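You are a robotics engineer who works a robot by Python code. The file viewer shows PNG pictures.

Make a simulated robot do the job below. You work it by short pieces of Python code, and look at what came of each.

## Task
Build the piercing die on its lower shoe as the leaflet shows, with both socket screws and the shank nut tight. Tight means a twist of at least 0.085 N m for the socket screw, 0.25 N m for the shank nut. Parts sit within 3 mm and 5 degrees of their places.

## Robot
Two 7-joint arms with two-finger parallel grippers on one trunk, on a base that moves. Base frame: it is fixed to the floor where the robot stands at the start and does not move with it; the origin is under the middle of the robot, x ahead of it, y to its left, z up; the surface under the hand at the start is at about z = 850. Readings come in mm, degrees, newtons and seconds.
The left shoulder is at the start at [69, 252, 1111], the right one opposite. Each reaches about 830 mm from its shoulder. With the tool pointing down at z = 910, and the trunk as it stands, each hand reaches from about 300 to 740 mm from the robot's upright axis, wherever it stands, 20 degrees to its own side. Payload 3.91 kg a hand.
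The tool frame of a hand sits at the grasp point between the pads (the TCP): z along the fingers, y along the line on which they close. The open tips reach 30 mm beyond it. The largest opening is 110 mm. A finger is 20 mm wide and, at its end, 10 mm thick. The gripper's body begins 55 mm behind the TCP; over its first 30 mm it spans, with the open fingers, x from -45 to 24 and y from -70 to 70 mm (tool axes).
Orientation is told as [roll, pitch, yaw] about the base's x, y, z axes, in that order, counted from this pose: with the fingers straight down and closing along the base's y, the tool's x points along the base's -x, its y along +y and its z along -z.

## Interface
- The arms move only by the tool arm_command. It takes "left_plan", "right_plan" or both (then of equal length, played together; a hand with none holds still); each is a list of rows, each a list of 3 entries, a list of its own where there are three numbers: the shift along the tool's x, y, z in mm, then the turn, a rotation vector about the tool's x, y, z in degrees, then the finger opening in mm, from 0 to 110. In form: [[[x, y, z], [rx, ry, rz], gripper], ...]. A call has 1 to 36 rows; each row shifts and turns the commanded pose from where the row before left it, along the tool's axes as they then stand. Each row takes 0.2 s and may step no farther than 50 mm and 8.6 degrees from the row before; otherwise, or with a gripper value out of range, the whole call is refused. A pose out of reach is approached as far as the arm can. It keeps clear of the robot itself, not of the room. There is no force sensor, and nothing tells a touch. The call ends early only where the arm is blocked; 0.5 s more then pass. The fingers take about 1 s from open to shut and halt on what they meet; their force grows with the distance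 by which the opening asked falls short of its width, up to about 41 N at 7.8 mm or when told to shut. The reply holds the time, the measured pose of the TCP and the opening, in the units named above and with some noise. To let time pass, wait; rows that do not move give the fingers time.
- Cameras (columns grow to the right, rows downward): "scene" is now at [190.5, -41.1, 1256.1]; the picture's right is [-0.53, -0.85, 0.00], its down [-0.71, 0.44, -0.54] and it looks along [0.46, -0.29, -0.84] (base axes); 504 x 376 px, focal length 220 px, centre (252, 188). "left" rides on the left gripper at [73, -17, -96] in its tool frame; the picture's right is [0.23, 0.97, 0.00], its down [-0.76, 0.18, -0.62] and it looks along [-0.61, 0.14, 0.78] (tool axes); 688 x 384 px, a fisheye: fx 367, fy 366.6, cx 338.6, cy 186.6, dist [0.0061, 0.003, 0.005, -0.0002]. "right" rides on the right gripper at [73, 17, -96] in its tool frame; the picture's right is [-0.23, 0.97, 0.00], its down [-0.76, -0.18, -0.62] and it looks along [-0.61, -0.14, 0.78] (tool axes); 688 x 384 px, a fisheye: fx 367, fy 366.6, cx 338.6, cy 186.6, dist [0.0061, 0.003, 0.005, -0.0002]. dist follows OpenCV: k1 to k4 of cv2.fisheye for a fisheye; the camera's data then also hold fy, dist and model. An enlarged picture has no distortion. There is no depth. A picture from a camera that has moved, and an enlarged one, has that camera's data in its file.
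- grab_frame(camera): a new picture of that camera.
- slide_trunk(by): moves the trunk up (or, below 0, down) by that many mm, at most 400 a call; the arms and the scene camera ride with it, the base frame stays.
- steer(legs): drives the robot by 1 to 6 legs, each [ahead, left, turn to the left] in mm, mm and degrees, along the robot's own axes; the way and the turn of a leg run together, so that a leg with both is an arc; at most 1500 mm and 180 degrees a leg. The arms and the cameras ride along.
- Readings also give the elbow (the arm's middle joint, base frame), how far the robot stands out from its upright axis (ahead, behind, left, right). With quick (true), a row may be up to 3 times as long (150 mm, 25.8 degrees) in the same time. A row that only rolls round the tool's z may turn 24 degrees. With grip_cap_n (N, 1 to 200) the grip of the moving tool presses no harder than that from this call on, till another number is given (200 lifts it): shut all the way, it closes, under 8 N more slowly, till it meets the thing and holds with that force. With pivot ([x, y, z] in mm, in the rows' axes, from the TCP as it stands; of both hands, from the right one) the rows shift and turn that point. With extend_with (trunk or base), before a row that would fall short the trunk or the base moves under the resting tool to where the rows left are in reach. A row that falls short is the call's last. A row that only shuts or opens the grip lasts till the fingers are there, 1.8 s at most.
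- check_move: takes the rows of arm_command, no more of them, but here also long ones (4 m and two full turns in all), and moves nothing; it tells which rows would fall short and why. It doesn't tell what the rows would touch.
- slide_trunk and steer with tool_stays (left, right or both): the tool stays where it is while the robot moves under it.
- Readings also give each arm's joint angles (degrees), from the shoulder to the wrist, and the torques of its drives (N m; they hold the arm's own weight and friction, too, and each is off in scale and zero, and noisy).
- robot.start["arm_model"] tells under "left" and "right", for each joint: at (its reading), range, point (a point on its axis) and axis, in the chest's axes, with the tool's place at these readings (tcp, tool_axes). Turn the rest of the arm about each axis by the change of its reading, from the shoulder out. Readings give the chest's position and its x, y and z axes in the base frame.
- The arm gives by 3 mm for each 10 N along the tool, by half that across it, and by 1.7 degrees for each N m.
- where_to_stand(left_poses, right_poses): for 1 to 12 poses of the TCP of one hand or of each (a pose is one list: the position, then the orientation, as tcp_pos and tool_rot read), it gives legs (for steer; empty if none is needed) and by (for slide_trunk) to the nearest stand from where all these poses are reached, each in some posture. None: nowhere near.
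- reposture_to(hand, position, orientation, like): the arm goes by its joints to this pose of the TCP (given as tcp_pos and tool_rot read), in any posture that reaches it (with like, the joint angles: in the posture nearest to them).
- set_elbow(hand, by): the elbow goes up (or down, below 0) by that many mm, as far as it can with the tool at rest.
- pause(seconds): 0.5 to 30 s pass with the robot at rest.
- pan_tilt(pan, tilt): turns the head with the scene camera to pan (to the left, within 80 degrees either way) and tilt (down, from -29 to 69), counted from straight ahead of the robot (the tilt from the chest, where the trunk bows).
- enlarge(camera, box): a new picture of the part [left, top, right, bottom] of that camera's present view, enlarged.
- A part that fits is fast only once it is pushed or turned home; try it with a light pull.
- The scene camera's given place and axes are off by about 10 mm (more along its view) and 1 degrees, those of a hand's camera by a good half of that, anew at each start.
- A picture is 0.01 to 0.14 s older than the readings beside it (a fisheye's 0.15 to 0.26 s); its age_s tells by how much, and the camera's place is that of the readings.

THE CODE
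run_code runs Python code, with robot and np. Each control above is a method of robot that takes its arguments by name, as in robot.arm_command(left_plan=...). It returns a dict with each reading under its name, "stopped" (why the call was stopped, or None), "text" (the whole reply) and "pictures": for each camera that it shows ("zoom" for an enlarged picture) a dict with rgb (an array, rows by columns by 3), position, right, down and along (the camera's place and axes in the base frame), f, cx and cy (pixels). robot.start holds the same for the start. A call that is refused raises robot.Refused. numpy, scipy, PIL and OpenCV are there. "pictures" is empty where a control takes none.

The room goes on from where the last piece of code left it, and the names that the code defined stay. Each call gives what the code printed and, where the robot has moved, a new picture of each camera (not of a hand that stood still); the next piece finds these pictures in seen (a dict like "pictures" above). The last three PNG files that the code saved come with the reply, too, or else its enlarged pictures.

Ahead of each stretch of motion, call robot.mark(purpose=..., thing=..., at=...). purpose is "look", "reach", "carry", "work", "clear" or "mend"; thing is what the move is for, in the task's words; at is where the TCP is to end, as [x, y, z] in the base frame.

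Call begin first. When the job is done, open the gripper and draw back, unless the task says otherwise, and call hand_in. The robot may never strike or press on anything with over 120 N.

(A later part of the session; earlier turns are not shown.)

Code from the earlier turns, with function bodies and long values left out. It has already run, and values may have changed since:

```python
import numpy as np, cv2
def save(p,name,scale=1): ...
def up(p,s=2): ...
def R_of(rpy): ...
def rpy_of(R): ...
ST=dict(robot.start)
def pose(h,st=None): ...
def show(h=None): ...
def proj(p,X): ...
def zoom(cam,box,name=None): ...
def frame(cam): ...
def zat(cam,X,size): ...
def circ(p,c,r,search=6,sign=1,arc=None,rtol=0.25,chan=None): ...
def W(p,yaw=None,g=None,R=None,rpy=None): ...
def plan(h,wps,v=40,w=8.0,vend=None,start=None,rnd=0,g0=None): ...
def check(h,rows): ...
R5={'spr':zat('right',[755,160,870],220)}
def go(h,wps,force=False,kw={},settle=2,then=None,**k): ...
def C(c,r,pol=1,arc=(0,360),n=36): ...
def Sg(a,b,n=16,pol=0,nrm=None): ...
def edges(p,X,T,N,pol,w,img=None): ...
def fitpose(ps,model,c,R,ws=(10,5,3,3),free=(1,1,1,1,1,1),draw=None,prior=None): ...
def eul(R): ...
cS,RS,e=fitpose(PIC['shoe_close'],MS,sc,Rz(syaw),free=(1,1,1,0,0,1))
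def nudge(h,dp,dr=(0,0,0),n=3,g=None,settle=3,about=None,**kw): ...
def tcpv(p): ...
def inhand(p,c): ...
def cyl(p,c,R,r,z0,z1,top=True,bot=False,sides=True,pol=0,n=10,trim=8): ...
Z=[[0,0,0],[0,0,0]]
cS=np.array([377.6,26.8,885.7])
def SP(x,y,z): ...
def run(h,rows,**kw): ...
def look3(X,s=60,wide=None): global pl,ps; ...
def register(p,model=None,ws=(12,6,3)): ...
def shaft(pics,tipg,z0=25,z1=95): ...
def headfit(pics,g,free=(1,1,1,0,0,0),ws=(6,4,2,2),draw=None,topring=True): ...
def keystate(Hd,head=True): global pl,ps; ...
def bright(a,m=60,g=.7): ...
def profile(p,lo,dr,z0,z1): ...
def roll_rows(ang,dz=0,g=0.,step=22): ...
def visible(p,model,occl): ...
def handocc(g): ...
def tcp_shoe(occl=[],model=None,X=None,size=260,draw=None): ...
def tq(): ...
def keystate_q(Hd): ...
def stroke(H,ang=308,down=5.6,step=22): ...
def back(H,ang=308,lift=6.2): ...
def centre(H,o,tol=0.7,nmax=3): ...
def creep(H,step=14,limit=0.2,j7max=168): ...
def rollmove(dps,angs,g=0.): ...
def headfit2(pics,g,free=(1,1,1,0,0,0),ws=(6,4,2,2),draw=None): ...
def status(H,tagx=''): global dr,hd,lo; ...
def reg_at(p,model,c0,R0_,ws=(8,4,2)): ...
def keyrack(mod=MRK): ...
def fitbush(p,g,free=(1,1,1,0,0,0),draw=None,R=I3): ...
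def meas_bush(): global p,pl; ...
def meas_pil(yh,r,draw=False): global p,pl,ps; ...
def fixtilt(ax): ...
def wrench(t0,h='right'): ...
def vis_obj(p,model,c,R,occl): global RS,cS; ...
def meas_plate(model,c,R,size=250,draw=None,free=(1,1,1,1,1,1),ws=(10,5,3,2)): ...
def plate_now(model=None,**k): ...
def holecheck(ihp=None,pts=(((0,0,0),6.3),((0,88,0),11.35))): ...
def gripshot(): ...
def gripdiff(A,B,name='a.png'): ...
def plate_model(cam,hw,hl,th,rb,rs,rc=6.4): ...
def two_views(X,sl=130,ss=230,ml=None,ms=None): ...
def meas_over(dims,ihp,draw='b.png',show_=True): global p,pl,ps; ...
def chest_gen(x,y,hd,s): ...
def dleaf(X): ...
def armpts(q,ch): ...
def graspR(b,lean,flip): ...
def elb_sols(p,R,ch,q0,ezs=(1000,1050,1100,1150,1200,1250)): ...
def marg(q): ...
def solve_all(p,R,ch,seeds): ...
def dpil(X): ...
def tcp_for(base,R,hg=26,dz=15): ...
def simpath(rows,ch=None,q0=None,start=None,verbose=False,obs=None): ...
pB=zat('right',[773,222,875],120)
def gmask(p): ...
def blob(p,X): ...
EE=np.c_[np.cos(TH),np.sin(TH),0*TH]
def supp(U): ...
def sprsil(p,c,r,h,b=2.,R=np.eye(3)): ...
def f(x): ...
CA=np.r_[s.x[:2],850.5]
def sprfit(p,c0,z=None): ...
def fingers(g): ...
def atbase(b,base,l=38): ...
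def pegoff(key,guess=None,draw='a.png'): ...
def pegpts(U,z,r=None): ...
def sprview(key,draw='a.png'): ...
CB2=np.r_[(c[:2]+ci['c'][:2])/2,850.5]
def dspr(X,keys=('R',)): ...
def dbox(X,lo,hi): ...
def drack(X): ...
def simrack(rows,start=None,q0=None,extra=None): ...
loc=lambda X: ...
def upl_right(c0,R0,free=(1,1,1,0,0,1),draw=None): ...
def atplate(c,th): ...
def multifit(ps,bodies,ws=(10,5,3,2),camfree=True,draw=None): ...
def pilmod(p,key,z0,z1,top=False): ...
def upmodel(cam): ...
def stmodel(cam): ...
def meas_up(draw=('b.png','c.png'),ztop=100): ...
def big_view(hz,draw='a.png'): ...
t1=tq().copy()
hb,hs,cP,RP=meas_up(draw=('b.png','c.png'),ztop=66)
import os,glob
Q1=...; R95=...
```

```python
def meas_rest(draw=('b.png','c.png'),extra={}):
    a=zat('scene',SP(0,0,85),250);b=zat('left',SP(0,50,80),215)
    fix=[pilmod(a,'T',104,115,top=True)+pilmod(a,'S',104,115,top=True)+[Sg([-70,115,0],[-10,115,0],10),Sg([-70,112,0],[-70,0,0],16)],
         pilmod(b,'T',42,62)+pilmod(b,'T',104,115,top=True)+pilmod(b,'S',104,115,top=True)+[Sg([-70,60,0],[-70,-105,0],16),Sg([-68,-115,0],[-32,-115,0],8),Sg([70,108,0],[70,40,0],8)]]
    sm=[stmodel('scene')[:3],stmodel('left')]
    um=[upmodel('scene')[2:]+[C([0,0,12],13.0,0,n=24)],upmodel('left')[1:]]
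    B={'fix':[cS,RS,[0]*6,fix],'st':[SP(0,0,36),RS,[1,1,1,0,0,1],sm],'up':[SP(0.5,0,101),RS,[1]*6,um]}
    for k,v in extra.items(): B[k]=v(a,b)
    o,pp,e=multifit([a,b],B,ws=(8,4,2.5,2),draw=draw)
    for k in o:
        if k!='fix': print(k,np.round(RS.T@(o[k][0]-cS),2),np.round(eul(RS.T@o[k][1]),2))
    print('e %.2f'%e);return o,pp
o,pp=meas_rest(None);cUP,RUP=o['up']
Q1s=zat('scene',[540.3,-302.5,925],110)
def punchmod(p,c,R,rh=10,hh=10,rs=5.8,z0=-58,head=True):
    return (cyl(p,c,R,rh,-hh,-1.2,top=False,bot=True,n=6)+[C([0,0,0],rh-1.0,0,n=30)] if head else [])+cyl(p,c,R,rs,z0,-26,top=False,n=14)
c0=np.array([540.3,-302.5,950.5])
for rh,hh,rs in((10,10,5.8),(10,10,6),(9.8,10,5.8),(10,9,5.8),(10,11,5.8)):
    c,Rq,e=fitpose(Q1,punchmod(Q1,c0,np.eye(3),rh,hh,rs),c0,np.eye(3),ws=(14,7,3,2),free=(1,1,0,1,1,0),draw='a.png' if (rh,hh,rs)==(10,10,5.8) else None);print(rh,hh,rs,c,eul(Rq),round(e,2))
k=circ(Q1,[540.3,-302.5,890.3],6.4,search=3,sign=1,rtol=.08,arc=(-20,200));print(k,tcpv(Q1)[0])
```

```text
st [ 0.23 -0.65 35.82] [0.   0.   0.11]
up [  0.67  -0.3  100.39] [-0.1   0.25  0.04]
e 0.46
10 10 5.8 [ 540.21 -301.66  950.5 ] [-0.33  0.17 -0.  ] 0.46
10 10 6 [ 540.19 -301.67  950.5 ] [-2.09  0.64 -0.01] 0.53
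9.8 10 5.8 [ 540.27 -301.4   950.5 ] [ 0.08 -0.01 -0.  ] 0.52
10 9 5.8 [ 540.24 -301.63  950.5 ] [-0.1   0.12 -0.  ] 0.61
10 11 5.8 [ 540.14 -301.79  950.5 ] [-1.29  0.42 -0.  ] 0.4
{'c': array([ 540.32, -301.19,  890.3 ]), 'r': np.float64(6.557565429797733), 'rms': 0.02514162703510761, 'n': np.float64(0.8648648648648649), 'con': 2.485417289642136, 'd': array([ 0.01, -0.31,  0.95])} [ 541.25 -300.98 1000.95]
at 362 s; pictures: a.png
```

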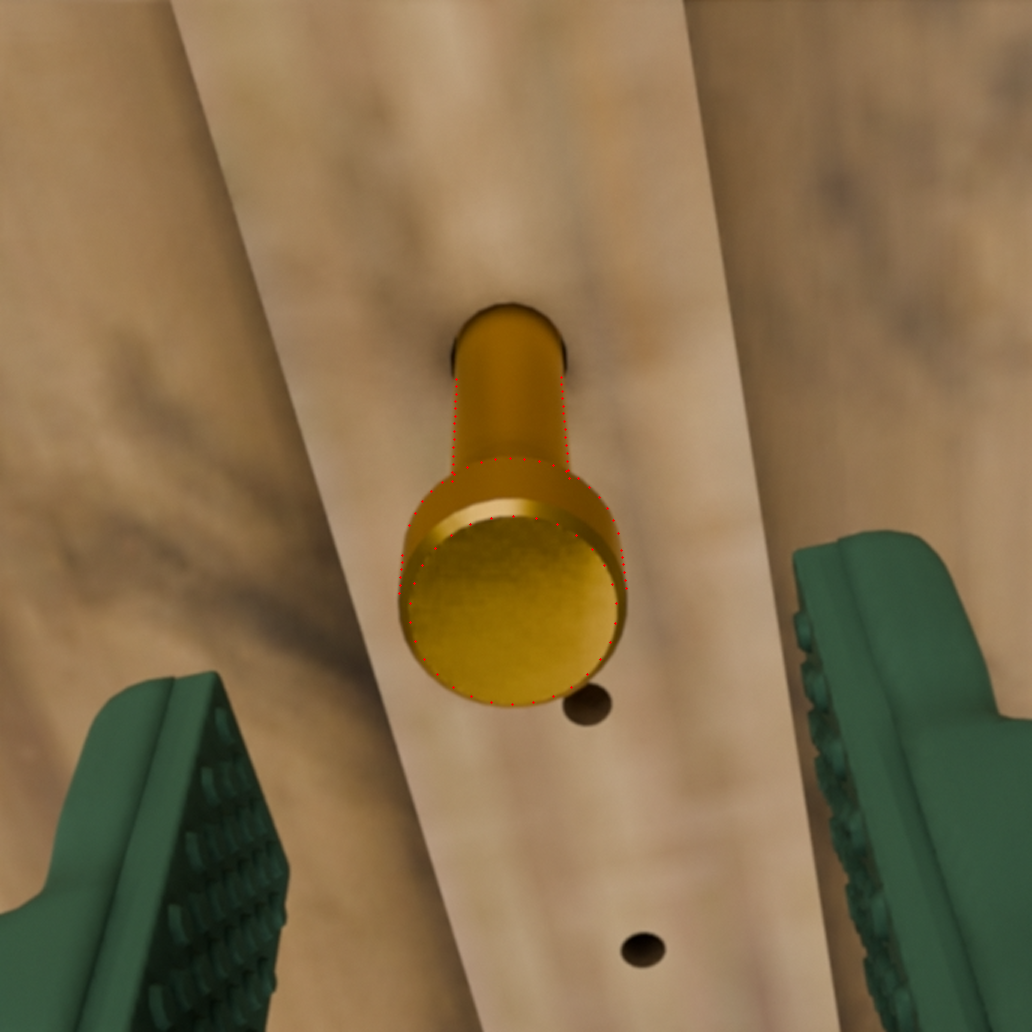

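```python
P,R=pose('right');Pv,Rv=tcpv(Q1);cQ=np.array([540.25,-301.4,950.6]);GQ=cQ+[0,0,22]
go('right',[W(P+GQ-Pv,R=R95@Rv.T@R,g=31)],v=12,settle=3);show('right')
Q2=zat('right',cQ+[0,0,-20],80);c,Rq,e=fitpose(Q2,punchmod(Q2,cQ,np.eye(3)),cQ,np.eye(3),ws=(14,7,3,2),free=(1,1,1,0,0,0),draw='a.png');print(c,e,inhand(Q2,c),rpy_of(tcpv(Q2)[1]))
f_=frame('left');u=proj(f_,cQ);z_=zoom('left',[u[0]-20,u[1]-20,u[0]+20,u[1]+20]);save(z_['rgb'],'b.png')
save(cv2.resize(zat('scene',cQ,60)['rgb'],None,fx=2,fy=2,interpolation=cv2.INTER_CUBIC),'c.png')
```

```text
right [539.8, -302.3, 972.5] [0.1, -0.2, -94.9] g 30.9 q [100.5, 64.1, -97.5, 96.3, -92.9, 79.7, -41.2] tq [15.43, 0.93, 7.54, 0.69, 0.08, -0.05, 0.01]
t 363.3 base [0.7, -4.5, 11.2] chest [6.1, 1.4, 1237.8] [ 0.95  0.19 -0.24] stopped None
[ 539.76 -303.7   947.72] 0.5419446715255991 [-1.09 -0.77 26.12] [  0.14  -0.28 -94.7 ]
at 363 s; pictures: scene, right, a.png, b.png, c.png
```

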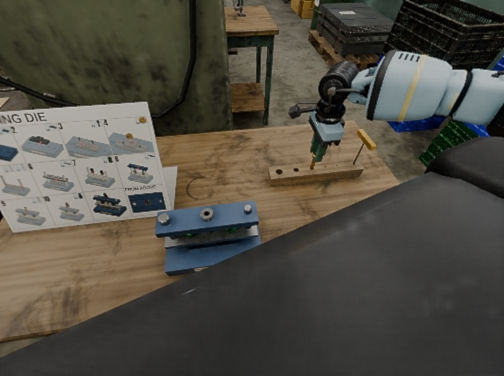

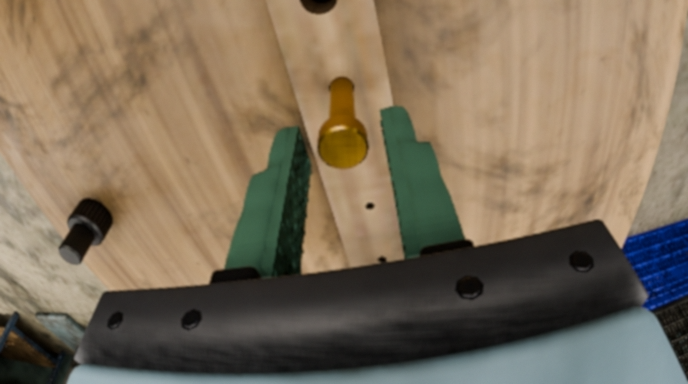

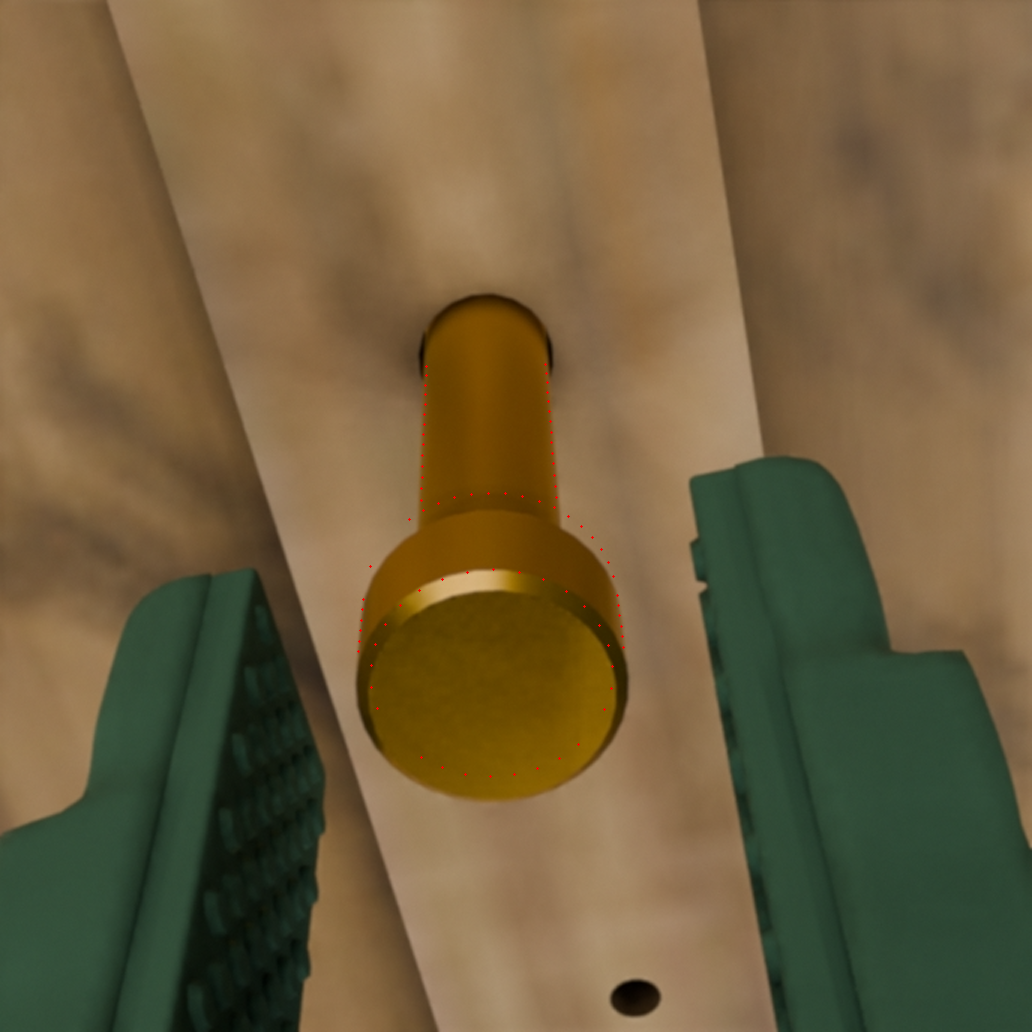

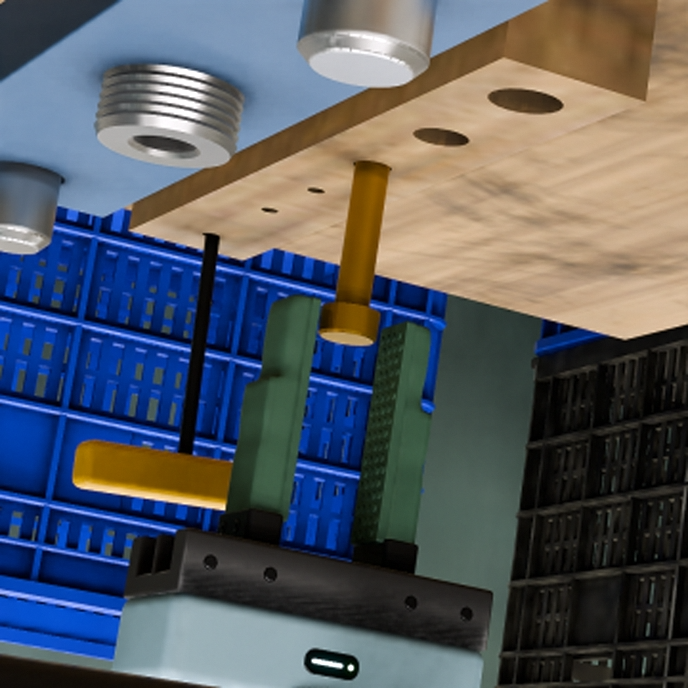

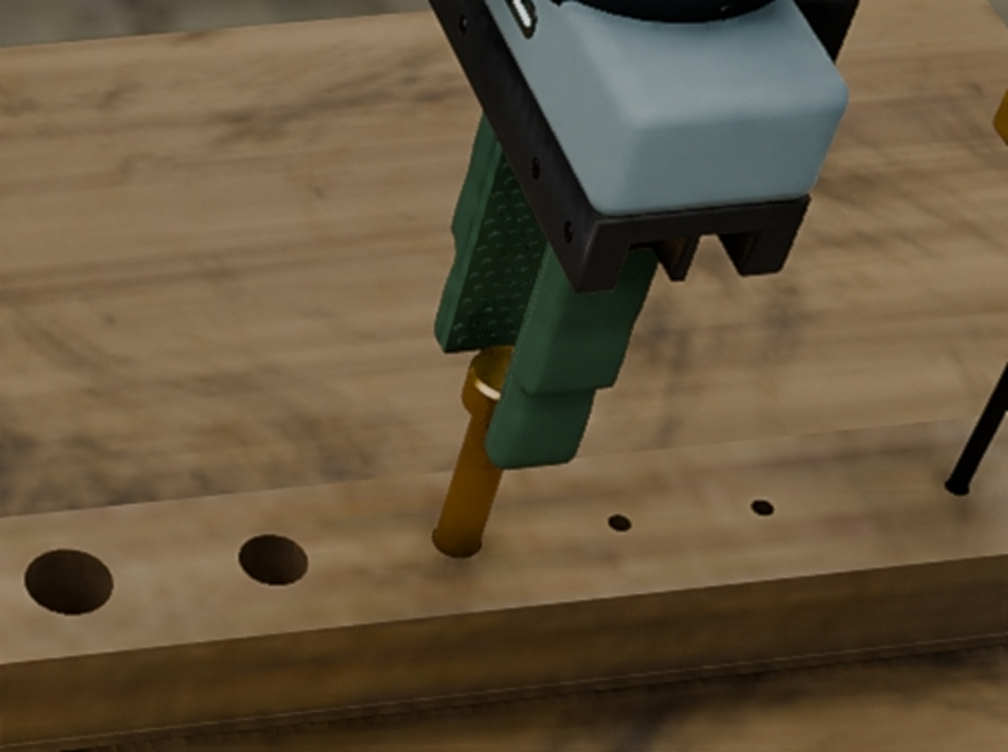

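```python
for dy in(-1.5,-2.5):
    c,Rq,e=fitpose(Q2,punchmod(Q2,cQ,np.eye(3)),cQ+[0,dy,0],np.eye(3),ws=(6,3,2),free=(1,1,1,0,0,0),draw='a.png');print(c,e,inhand(Q2,c))
k=circ(Q2,[540,-302.5,890.3],6.55,search=2,sign=1,rtol=.08,arc=(-20,200));print(k['c'],k['r'],tcpv(Q2)[0])
# left camera: fingertip edges against the head
cl,_,e=fitpose(z_,cyl(z_,cQ,np.eye(3),10,-10,-1.2,top=False,bot=True,n=6)+[C([0,0,0],9,0,n=30)],cQ,np.eye(3),ws=(12,6,3,2),free=(1,0,1,0,0,0));print(cl,e)
im=up(z_,2).copy();Rv=tcpv(Q2)[1]
for dz,col in((22,(255,0,0)),):
    Pt=cl+[0,0,dz]
    for s in(1,-1):
        for X in([[x,s*y,30] for x in np.linspace(-10,10,21) for y in(15.5,25.5)]+[[10,s*y,30] for y in np.linspace(15.5,25.5,11)]):
            u=proj(z_,Pt+Rv@X)*2;cv2.circle(im,(int(u[0]),int(u[1])),1,col,-1)
u=(proj(z_,cl)*2).astype(int);save(cv2.resize(im[u[1]-200:u[1]+130,u[0]-230:u[0]+230],None,fx=2,fy=2,interpolation=cv2.INTER_CUBIC),'b.png')
```

```text
[ 539.89 -303.31  951.49] 0.4869595471769358 [-0.71 -0.67 22.35]
[ 539.89 -303.31  951.49] 0.49135348131872636 [-0.71 -0.66 22.34]
[ 539.89 -303.23  890.3 ] 6.544730028889386 [ 540.57 -302.54  973.84]
[ 540.84 -301.4   949.21] 0.39232555808127456
at 363 s; pictures: a.png, b.png
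```

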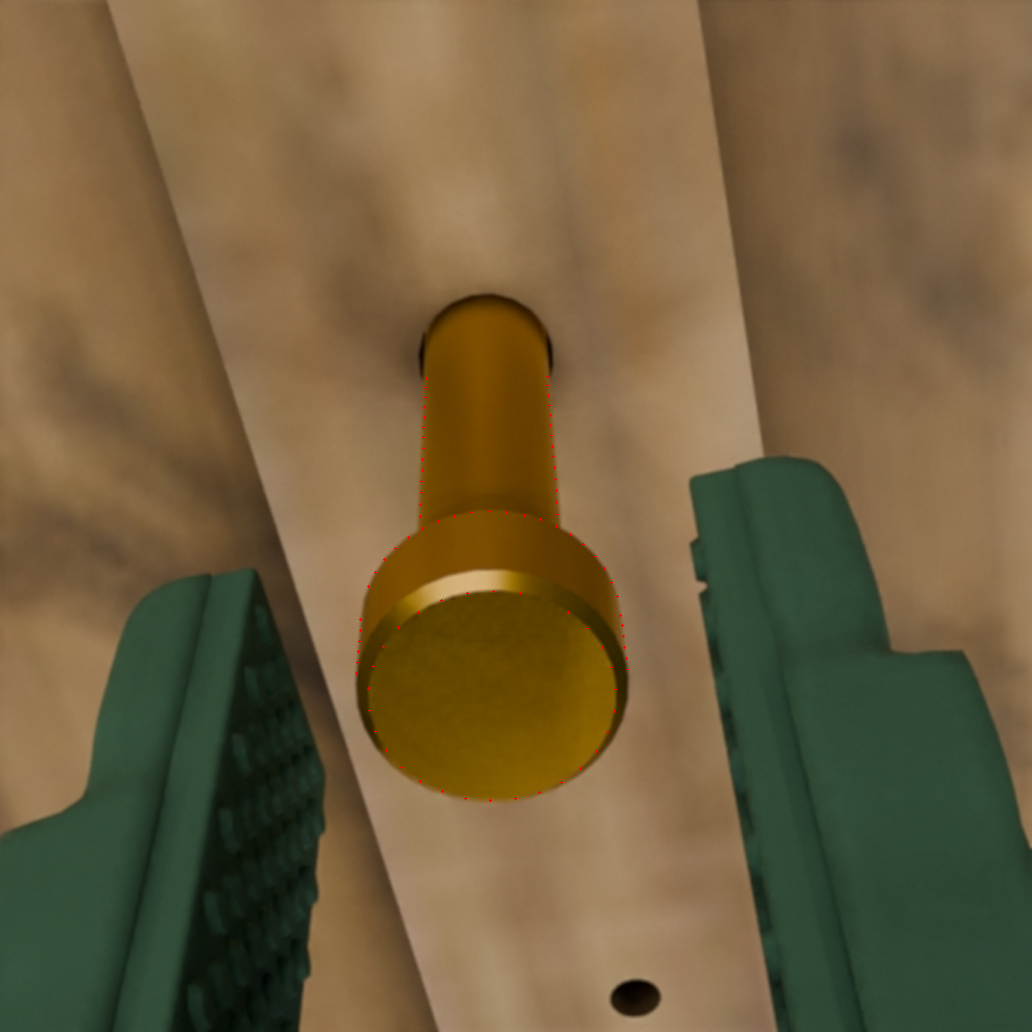

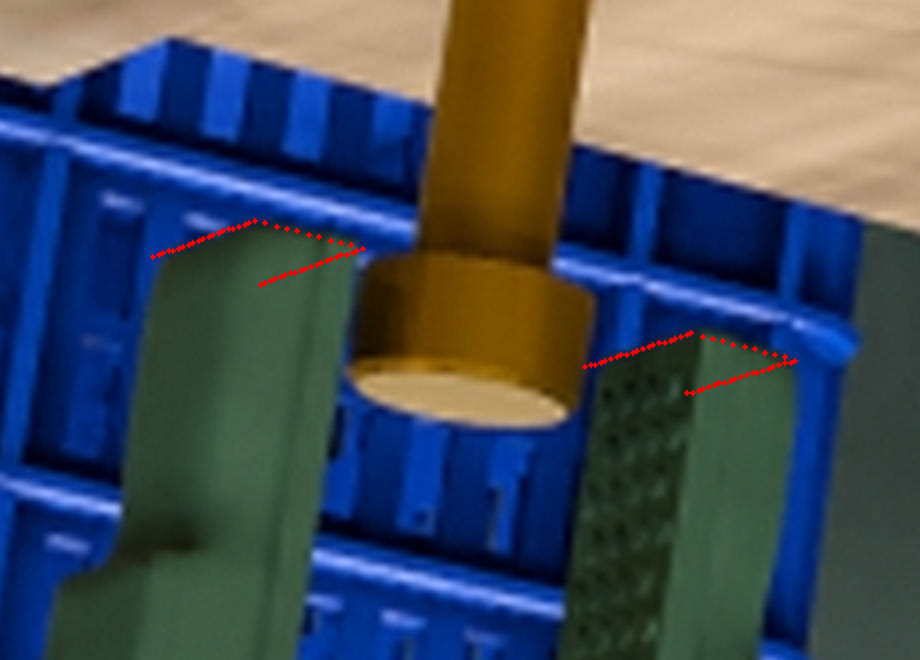

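```python
run('right',[[[-0.3,-0.4,0.4],[0,0,0],24.],Z+[0.],Z+[0.]]);show('right');t0=tq().copy()
Q3=zat('right',c+[0,0,-20],80);c,Rq,e=fitpose(Q3,punchmod(Q3,c,np.eye(3)),c,np.eye(3),ws=(6,3,2),free=(1,1,1,0,0,0));print(c,e,inhand(Q3,c));IHQ=inhand(Q3,c)
k=circ(Q3,np.r_[c[:2],890.3],6.55,search=2,sign=1,rtol=.08,arc=(-20,200));print(k['c'],k['r'])
robot.mark(purpose="carry",thing="punch",at=[378,27,1030])
ok=nudge('right',[0,0,58],n=6,settle=3);show('right');print(np.round(wrench(t0),1))
P,R=pose('right');cQ=P+R@IHQ
Q4=zat('right',cQ+[0,0,-50],90);Q4l=zat('left',cQ+[0,0,-50],110);Q4s=zat('scene',cQ+[0,0,-50],110)
save(Q4['rgb'],'a.png');save(Q4l['rgb'],'b.png');save(up(Q4s,2),'c.png')
```

```text
right [539.2, -303.9, 971.4] [0.1, -0.2, -94.9] g 19.0 q [100.4, 64.2, -97.5, 96.3, -93.0, 79.5, -41.3] tq [15.08, 0.96, 7.46, 0.71, 0.15, -0.02, 0.0]
t 364.5 base [0.7, -4.5, 11.2] chest [6.1, 1.3, 1237.8] [ 0.95  0.19 -0.24] stopped None
[ 539.72 -304.14  950.57] 0.5989653893782333 [ 0.67 -0.19 20.98]
[ 539.56 -303.84  890.3 ] 6.52442070253858
right [540.4, -303.1, 1028.6] [0.1, -0.1, -94.9] g 19.0 q [105.2, 65.1, -94.0, 97.3, -90.1, 87.1, -41.5] tq [15.62, -0.03, 7.83, 0.32, 0.08, -0.1, 0.02]
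t 366.4 base [0.7, -4.5, 11.2] chest [6.2, 1.3, 1237.8] [ 0.95  0.19 -0.24] stopped None
[-3.  -1.2 -0.7  0.2 -0.4  0. ]
at 366 s; pictures: scene, right, a.png, b.png, c.png
```

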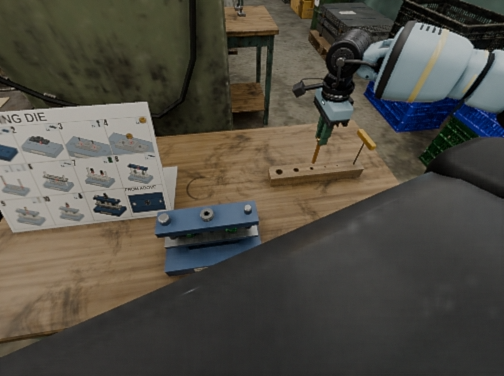

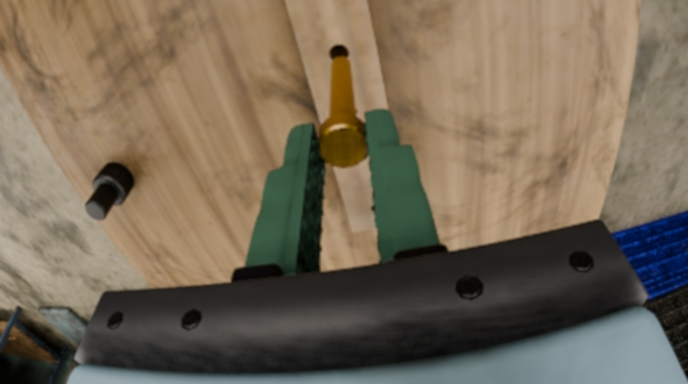

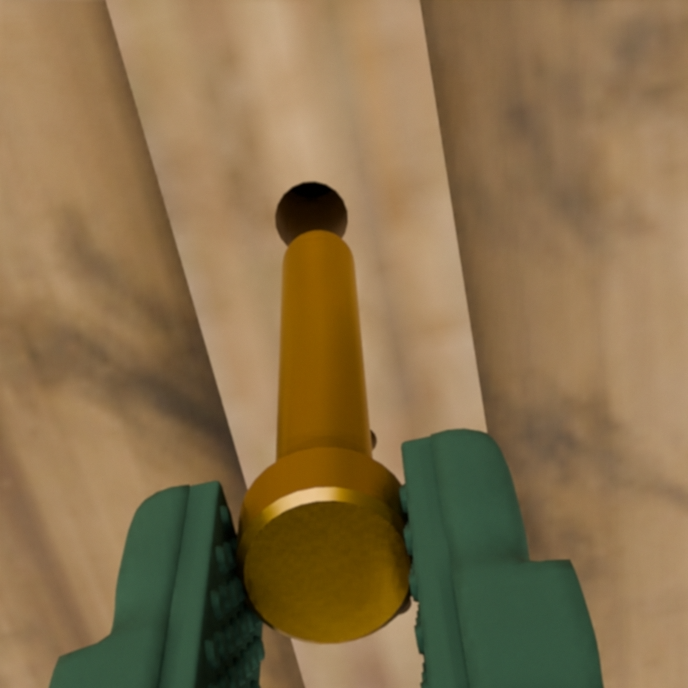

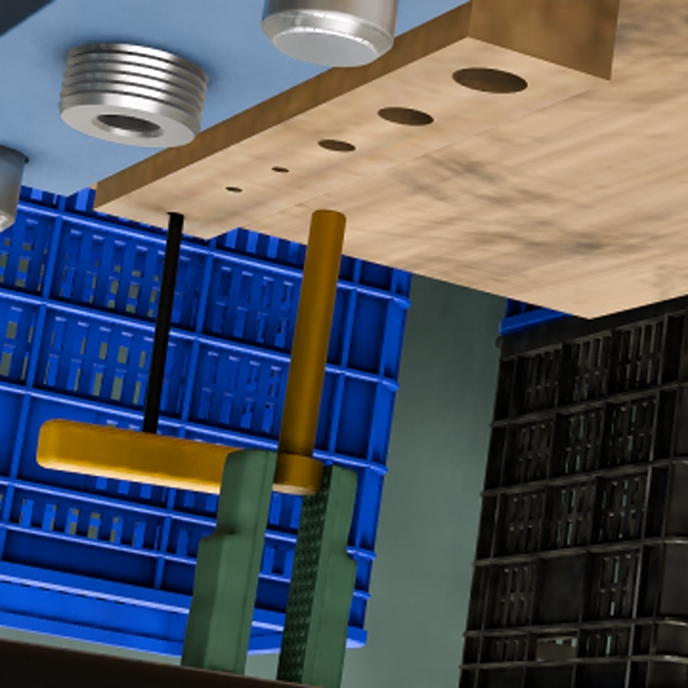

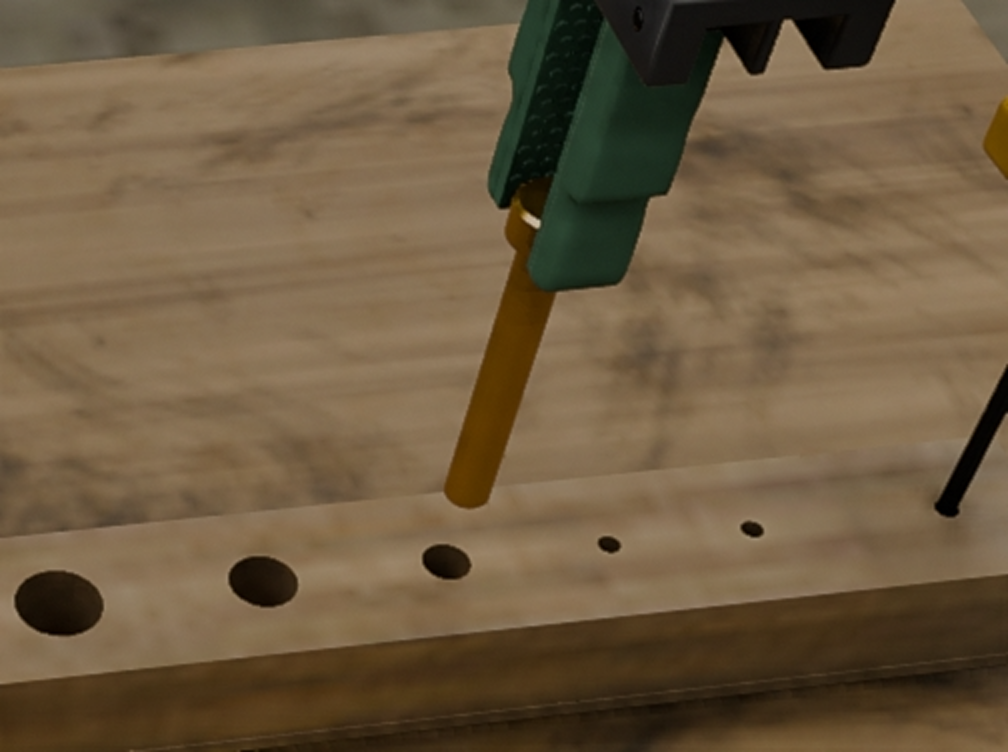

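```python
def punchfull(p,c,R,L,cam,head=True):
    m=cyl(p,c,R,5.8,-L+1.2,-26 if cam!='left' else -13,top=False,bot=True,n=24)
    if cam=='right' and head: m+=cyl(p,c,R,10,-10,-1.2,top=False,bot=(0,50),sides=False)+[C([0,0,0],9.0,0,n=30)]
    if cam=='left' and head: m+=cyl(p,c,R,10,-10,-1.2,top=False,bot=(0,40),sides=False)+[C([0,0,0],9.0,0,arc=(20,120),n=12)]
    return m
for L in(93,94,95,96,97):
    o=[]
    for p_,cam,fr in((Q4l,'left',(1,0,1,0,1,0)),(Q4,'right',(1,1,1,0,0,0))):
        c,Rq,e=fitpose(p_,punchfull(p_,cQ,np.eye(3),L,cam),cQ,np.eye(3),ws=(8,4,2),free=fr,draw='a.png' if cam=='left' and L==95 else ('b.png' if L==95 else None))
        # residual of the tip arc and of the head alone
        mm=punchfull(p_,cQ,np.eye(3),L,cam);res=[]
        for m in mm[2:]:
            U,n,ok=edges(p_,c+m['X']@Rq.T,m['T']@Rq.T,m['N']@Rq.T,0,6);res.append(np.round(np.median(((U-proj(p_,c+m['X']@Rq.T))*n).sum(1)),1))
        print(L,cam,np.round(c,1),np.round(eul(Rq),2),round(e,2),res)
P,R=pose('right');wps=[W([505,-240,1095],R=R95,g=0),W([420,-60,1140],R=R95,g=0),W(np.r_[cUP[:2],1128]+np.r_[-(R95@IHQ)[:2],0],R=R95,g=0)]
rows=plan('right',wps,v=24,w=6,rnd=25);simpath(rows);print(check('right',rows))
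```

```text
93 left [ 542.7 -302.5 1007. ] [0.   0.36 0.  ] 0.27 [np.float64(5.8), np.float64(5.7), np.float64(-0.3), np.float64(-0.2), np.float64(0.1)]
93 right [ 539.4 -303.7 1005.8] [0. 0. 0.] 0.33 [np.float64(0.1), np.float64(-1.1), np.float64(-0.1), np.float64(-1.8), np.float64(0.8)]
94 left [ 542.7 -302.5 1006.9] [0.   0.41 0.  ] 0.39 [np.float64(4.3), np.float64(4.1), np.float64(-0.4), np.float64(-0.3), np.float64(-0.1)]
94 right [ 539.2 -304.4 1004.5] [0. 0. 0.] 0.48 [np.float64(-0.1), np.float64(-0.9), np.float64(-0.6), np.float64(-1.4), np.float64(0.1)]
95 left [ 542.7 -302.5 1006.9] [0.   0.41 0.  ] 0.35 [np.float64(1.5), np.float64(1.5), np.float64(-0.3), np.float64(-0.3), np.float64(-0.0)]
95 right [ 538.9 -305.1 1002.9] [0. 0. 0.] 0.59 [np.float64(-0.1), np.float64(-0.4), np.float64(-1.5), np.float64(-2.0), np.float64(0.2)]
96 left [ 542.7 -302.5 1007.1] [0.   0.34 0.  ] 0.37 [np.float64(-0.8), np.float64(-0.8), np.float64(0.2), np.float64(0.2), np.float64(0.5)]
96 right [ 539.2 -304.2 1004.7] [0. 0. 0.] 0.53 [np.float64(-3.2), np.float64(-4.5), np.float64(-0.8), np.float64(-1.6), np.float64(0.4)]
97 left [ 542.7 -302.5 1007.1] [0.   0.36 0.  ] 0.31 [np.float64(-3.7), np.float64(-3.5), np.float64(0.1), np.float64(0.1), np.float64(0.4)]
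97 right [ 539.3 -304.  1005.1] [0. 0. 0.] 0.52 [np.float64(-5.5), np.float64(-5.5), np.float64(0.7), np.float64(-2.1), np.float64(0.3)]
rows 19 ok True leaf 225 pil 105 table 156 margin 19 q [116.  23. -88. 111. -77.  92.  14.]
every row is in reach
at 366 s; pictures: scene, a.png, b.png
```

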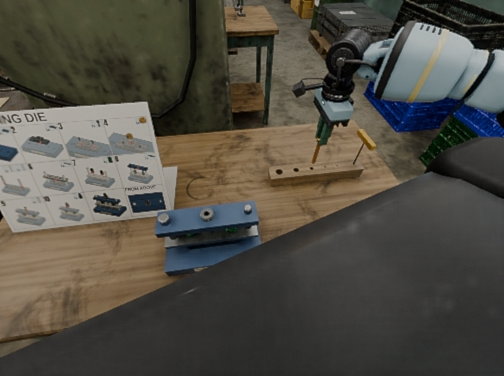

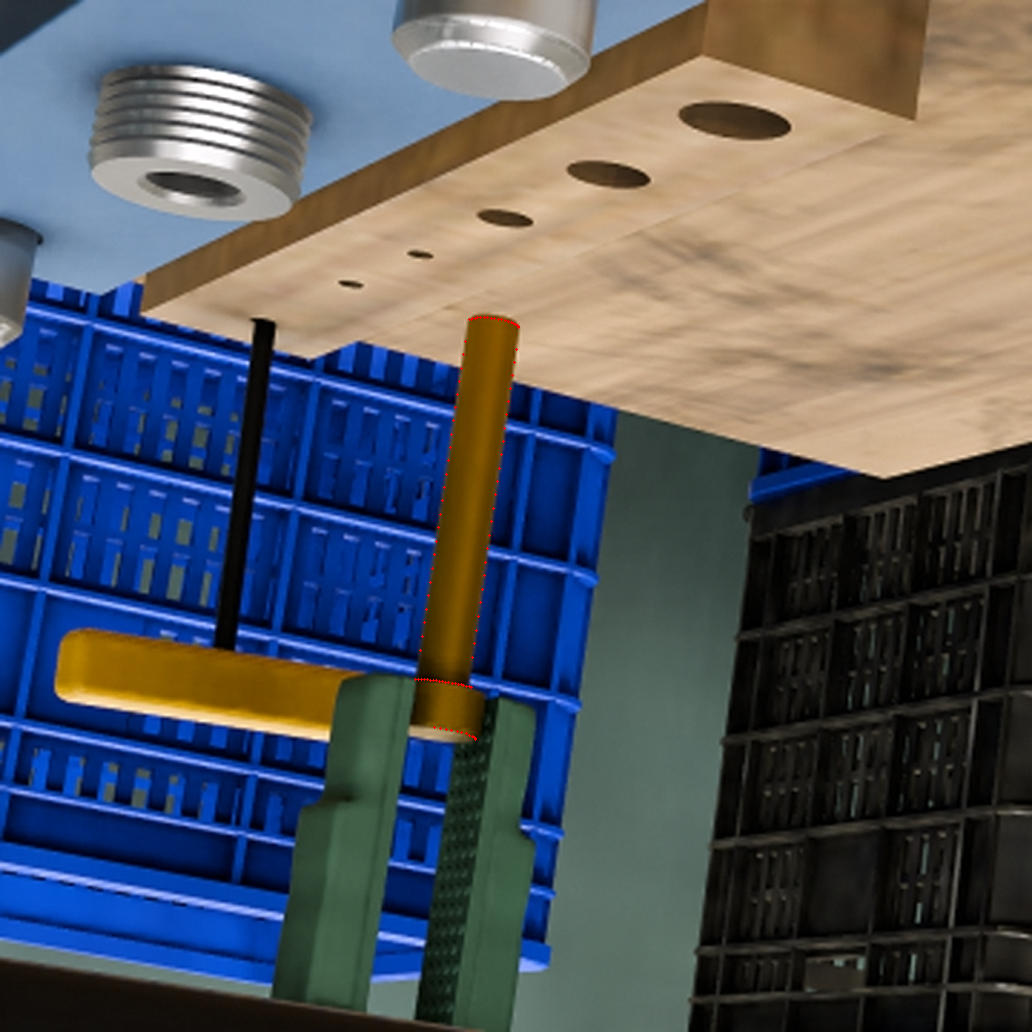

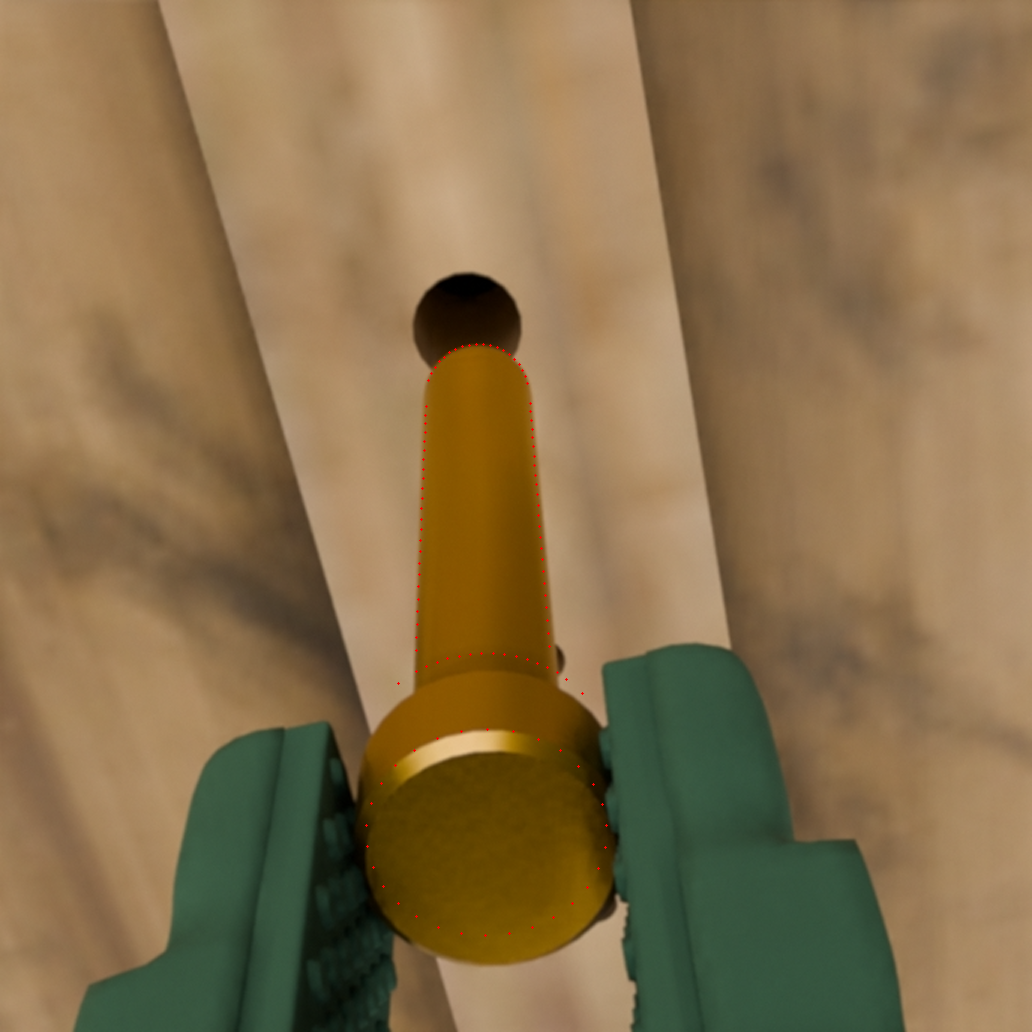

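```python
LQ=95.7
go('right',wps,v=24,w=6,rnd=25,settle=3);show('right');t1=tq().copy()
P,R=pose('right');cQ=P+R@IHQ;cB=cUP+RUP@[0,0,12]
a=zat('scene',cB+[0,0,35],150);b=zat('left',cB+[0,0,45],130);r_=zat('right',cB+[0,0,20],70)
save(r_['rgb'],'a.png');save(b['rgb'],'b.png');save(up(a,2),'c.png')
```

```text
right [378.2, 25.1, 1128.8] [-0.2, 0.1, -94.9] g 19.0 q [116.2, 23.1, -88.8, 110.8, -76.9, 91.6, 14.2] tq [17.32, 0.37, 7.52, -1.2, 0.09, -0.01, -0.03]
t 370.9 base [0.7, -4.5, 11.2] chest [6.2, 1.6, 1238.9] [ 0.95  0.19 -0.24] stopped None
at 371 s; pictures: scene, right, a.png, b.png, c.png
```

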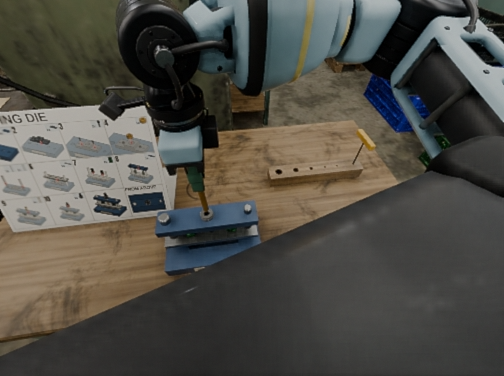

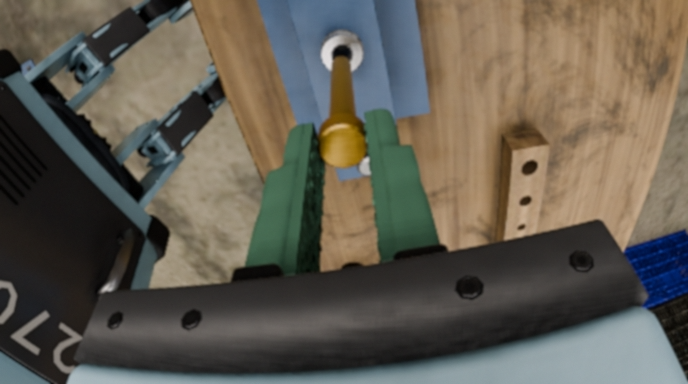

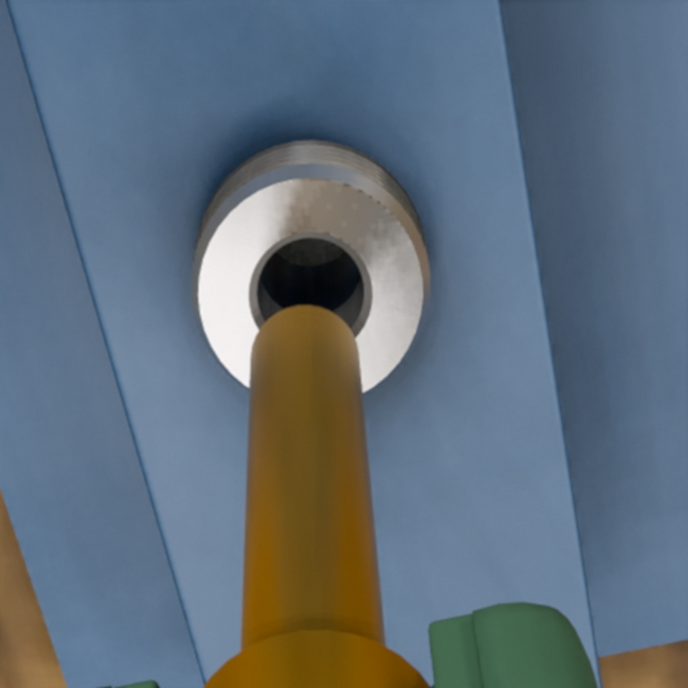

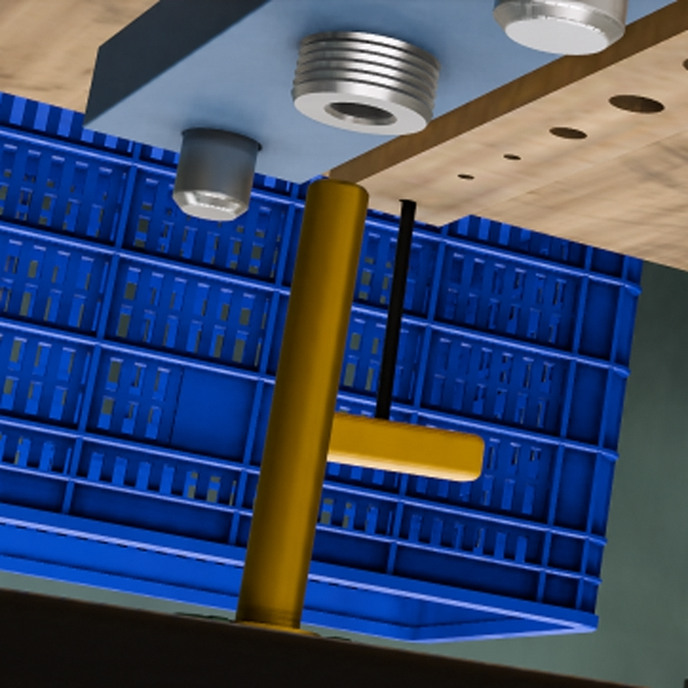

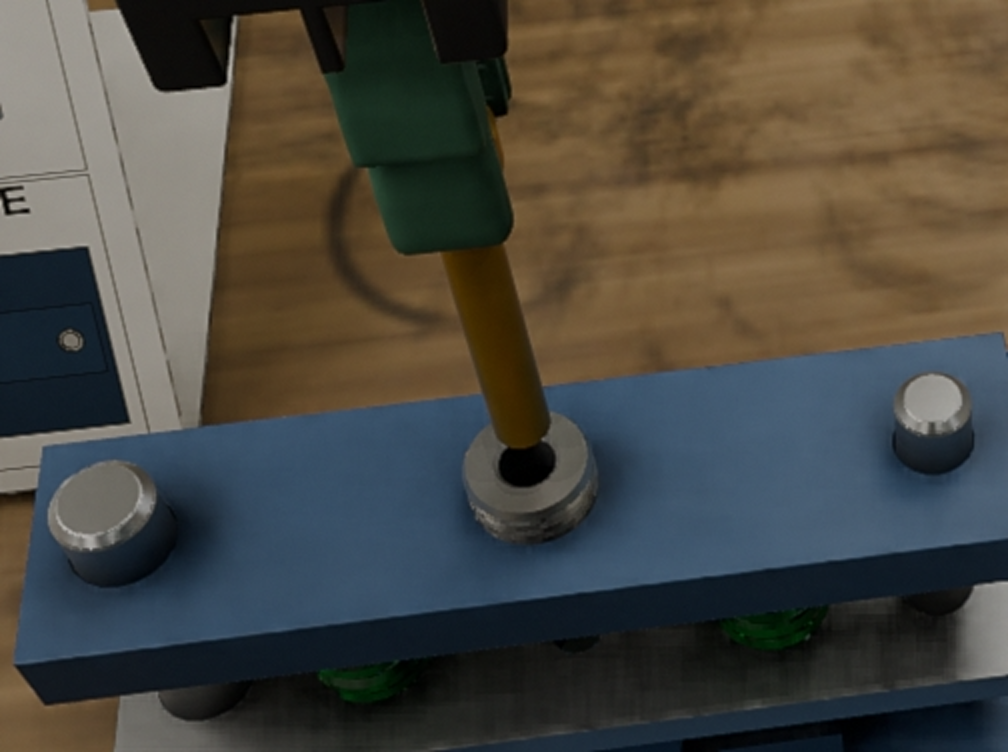

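```python
def bossmod(p,cam):
    az=np.degrees(np.arctan2(*(RS.T@(np.array(p['position'])-cB))[1::-1]))
    m=[C([0,0,0],13.0,0,arc=(az-135,az+135),n=48),C([0,0,0],7.0,0,arc=(az-100,az+100),n=30)]
    if cam=='left': m=[C([0,0,0],13.0,0,n=48),C([0,0,0],7.0,0,n=30)]
    if cam=='scene': m=[C([0,0,0],13.0,0,arc=(az-135,az+135),n=48),Sg([-26.9,70,-12],[-26.9,-70,-12],20),Sg([26.9,70,-12],[26.9,20,-12],10),Sg([26.9,-70,-12],[26.9,-20,-12],10)]
    return m
def meas_punch(guess=(0,0,0),draw=('c.png','b.png','a.png'),tip=True):
    P,R=pose('right');cQ=P+R@IHQ+guess
    a=zat('scene',cB+[0,0,35],150);b=zat('left',cB+[0,0,42],130);r_=zat('right',cB+[0,0,20],70);ct=cQ-[0,0,LQ]
    zlo=1.2 if tip else cB[2]-ct[2]+8
    pm=[cyl(p_,ct,RS,5.8,0 if tip else zlo,zt,top=False,bot=tip,n=24) for p_,zt in((a,55),(b,76),(r_,60))]
    o,pp,e=multifit([a,b,r_],{'boss':[cB,RS,[0]*6,[bossmod(a,'scene'),bossmod(b,'left'),bossmod(r_,'right')]],'q':[ct,RS,[1,1,int(tip),1,1,0],pm]},ws=(16,9,5,3,2),draw=draw)
    c,Rq=o['q'];print('tip - bore',np.round(c-cB,2),'axis',np.round(np.degrees(Rq[:2,2]),2),'e %.2f'%e,[np.round(p['position']-np.array(q['position']),1) for p,q in zip(pp,(a,b,r_))]);return c-cB,Rq[:,2]
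d,ax=meas_punch((-1,-2,1))
```

```text
tip - bore [-1.17 -1.58 15.12] axis [0.63 0.09] e 0.26 [array([-0.4, -0.6, -2.1]), array([-1.2, -2.6,  0.2]), array([-0.1, -1.8, -3.2])]
at 371 s; pictures: c.png, b.png, a.png
```

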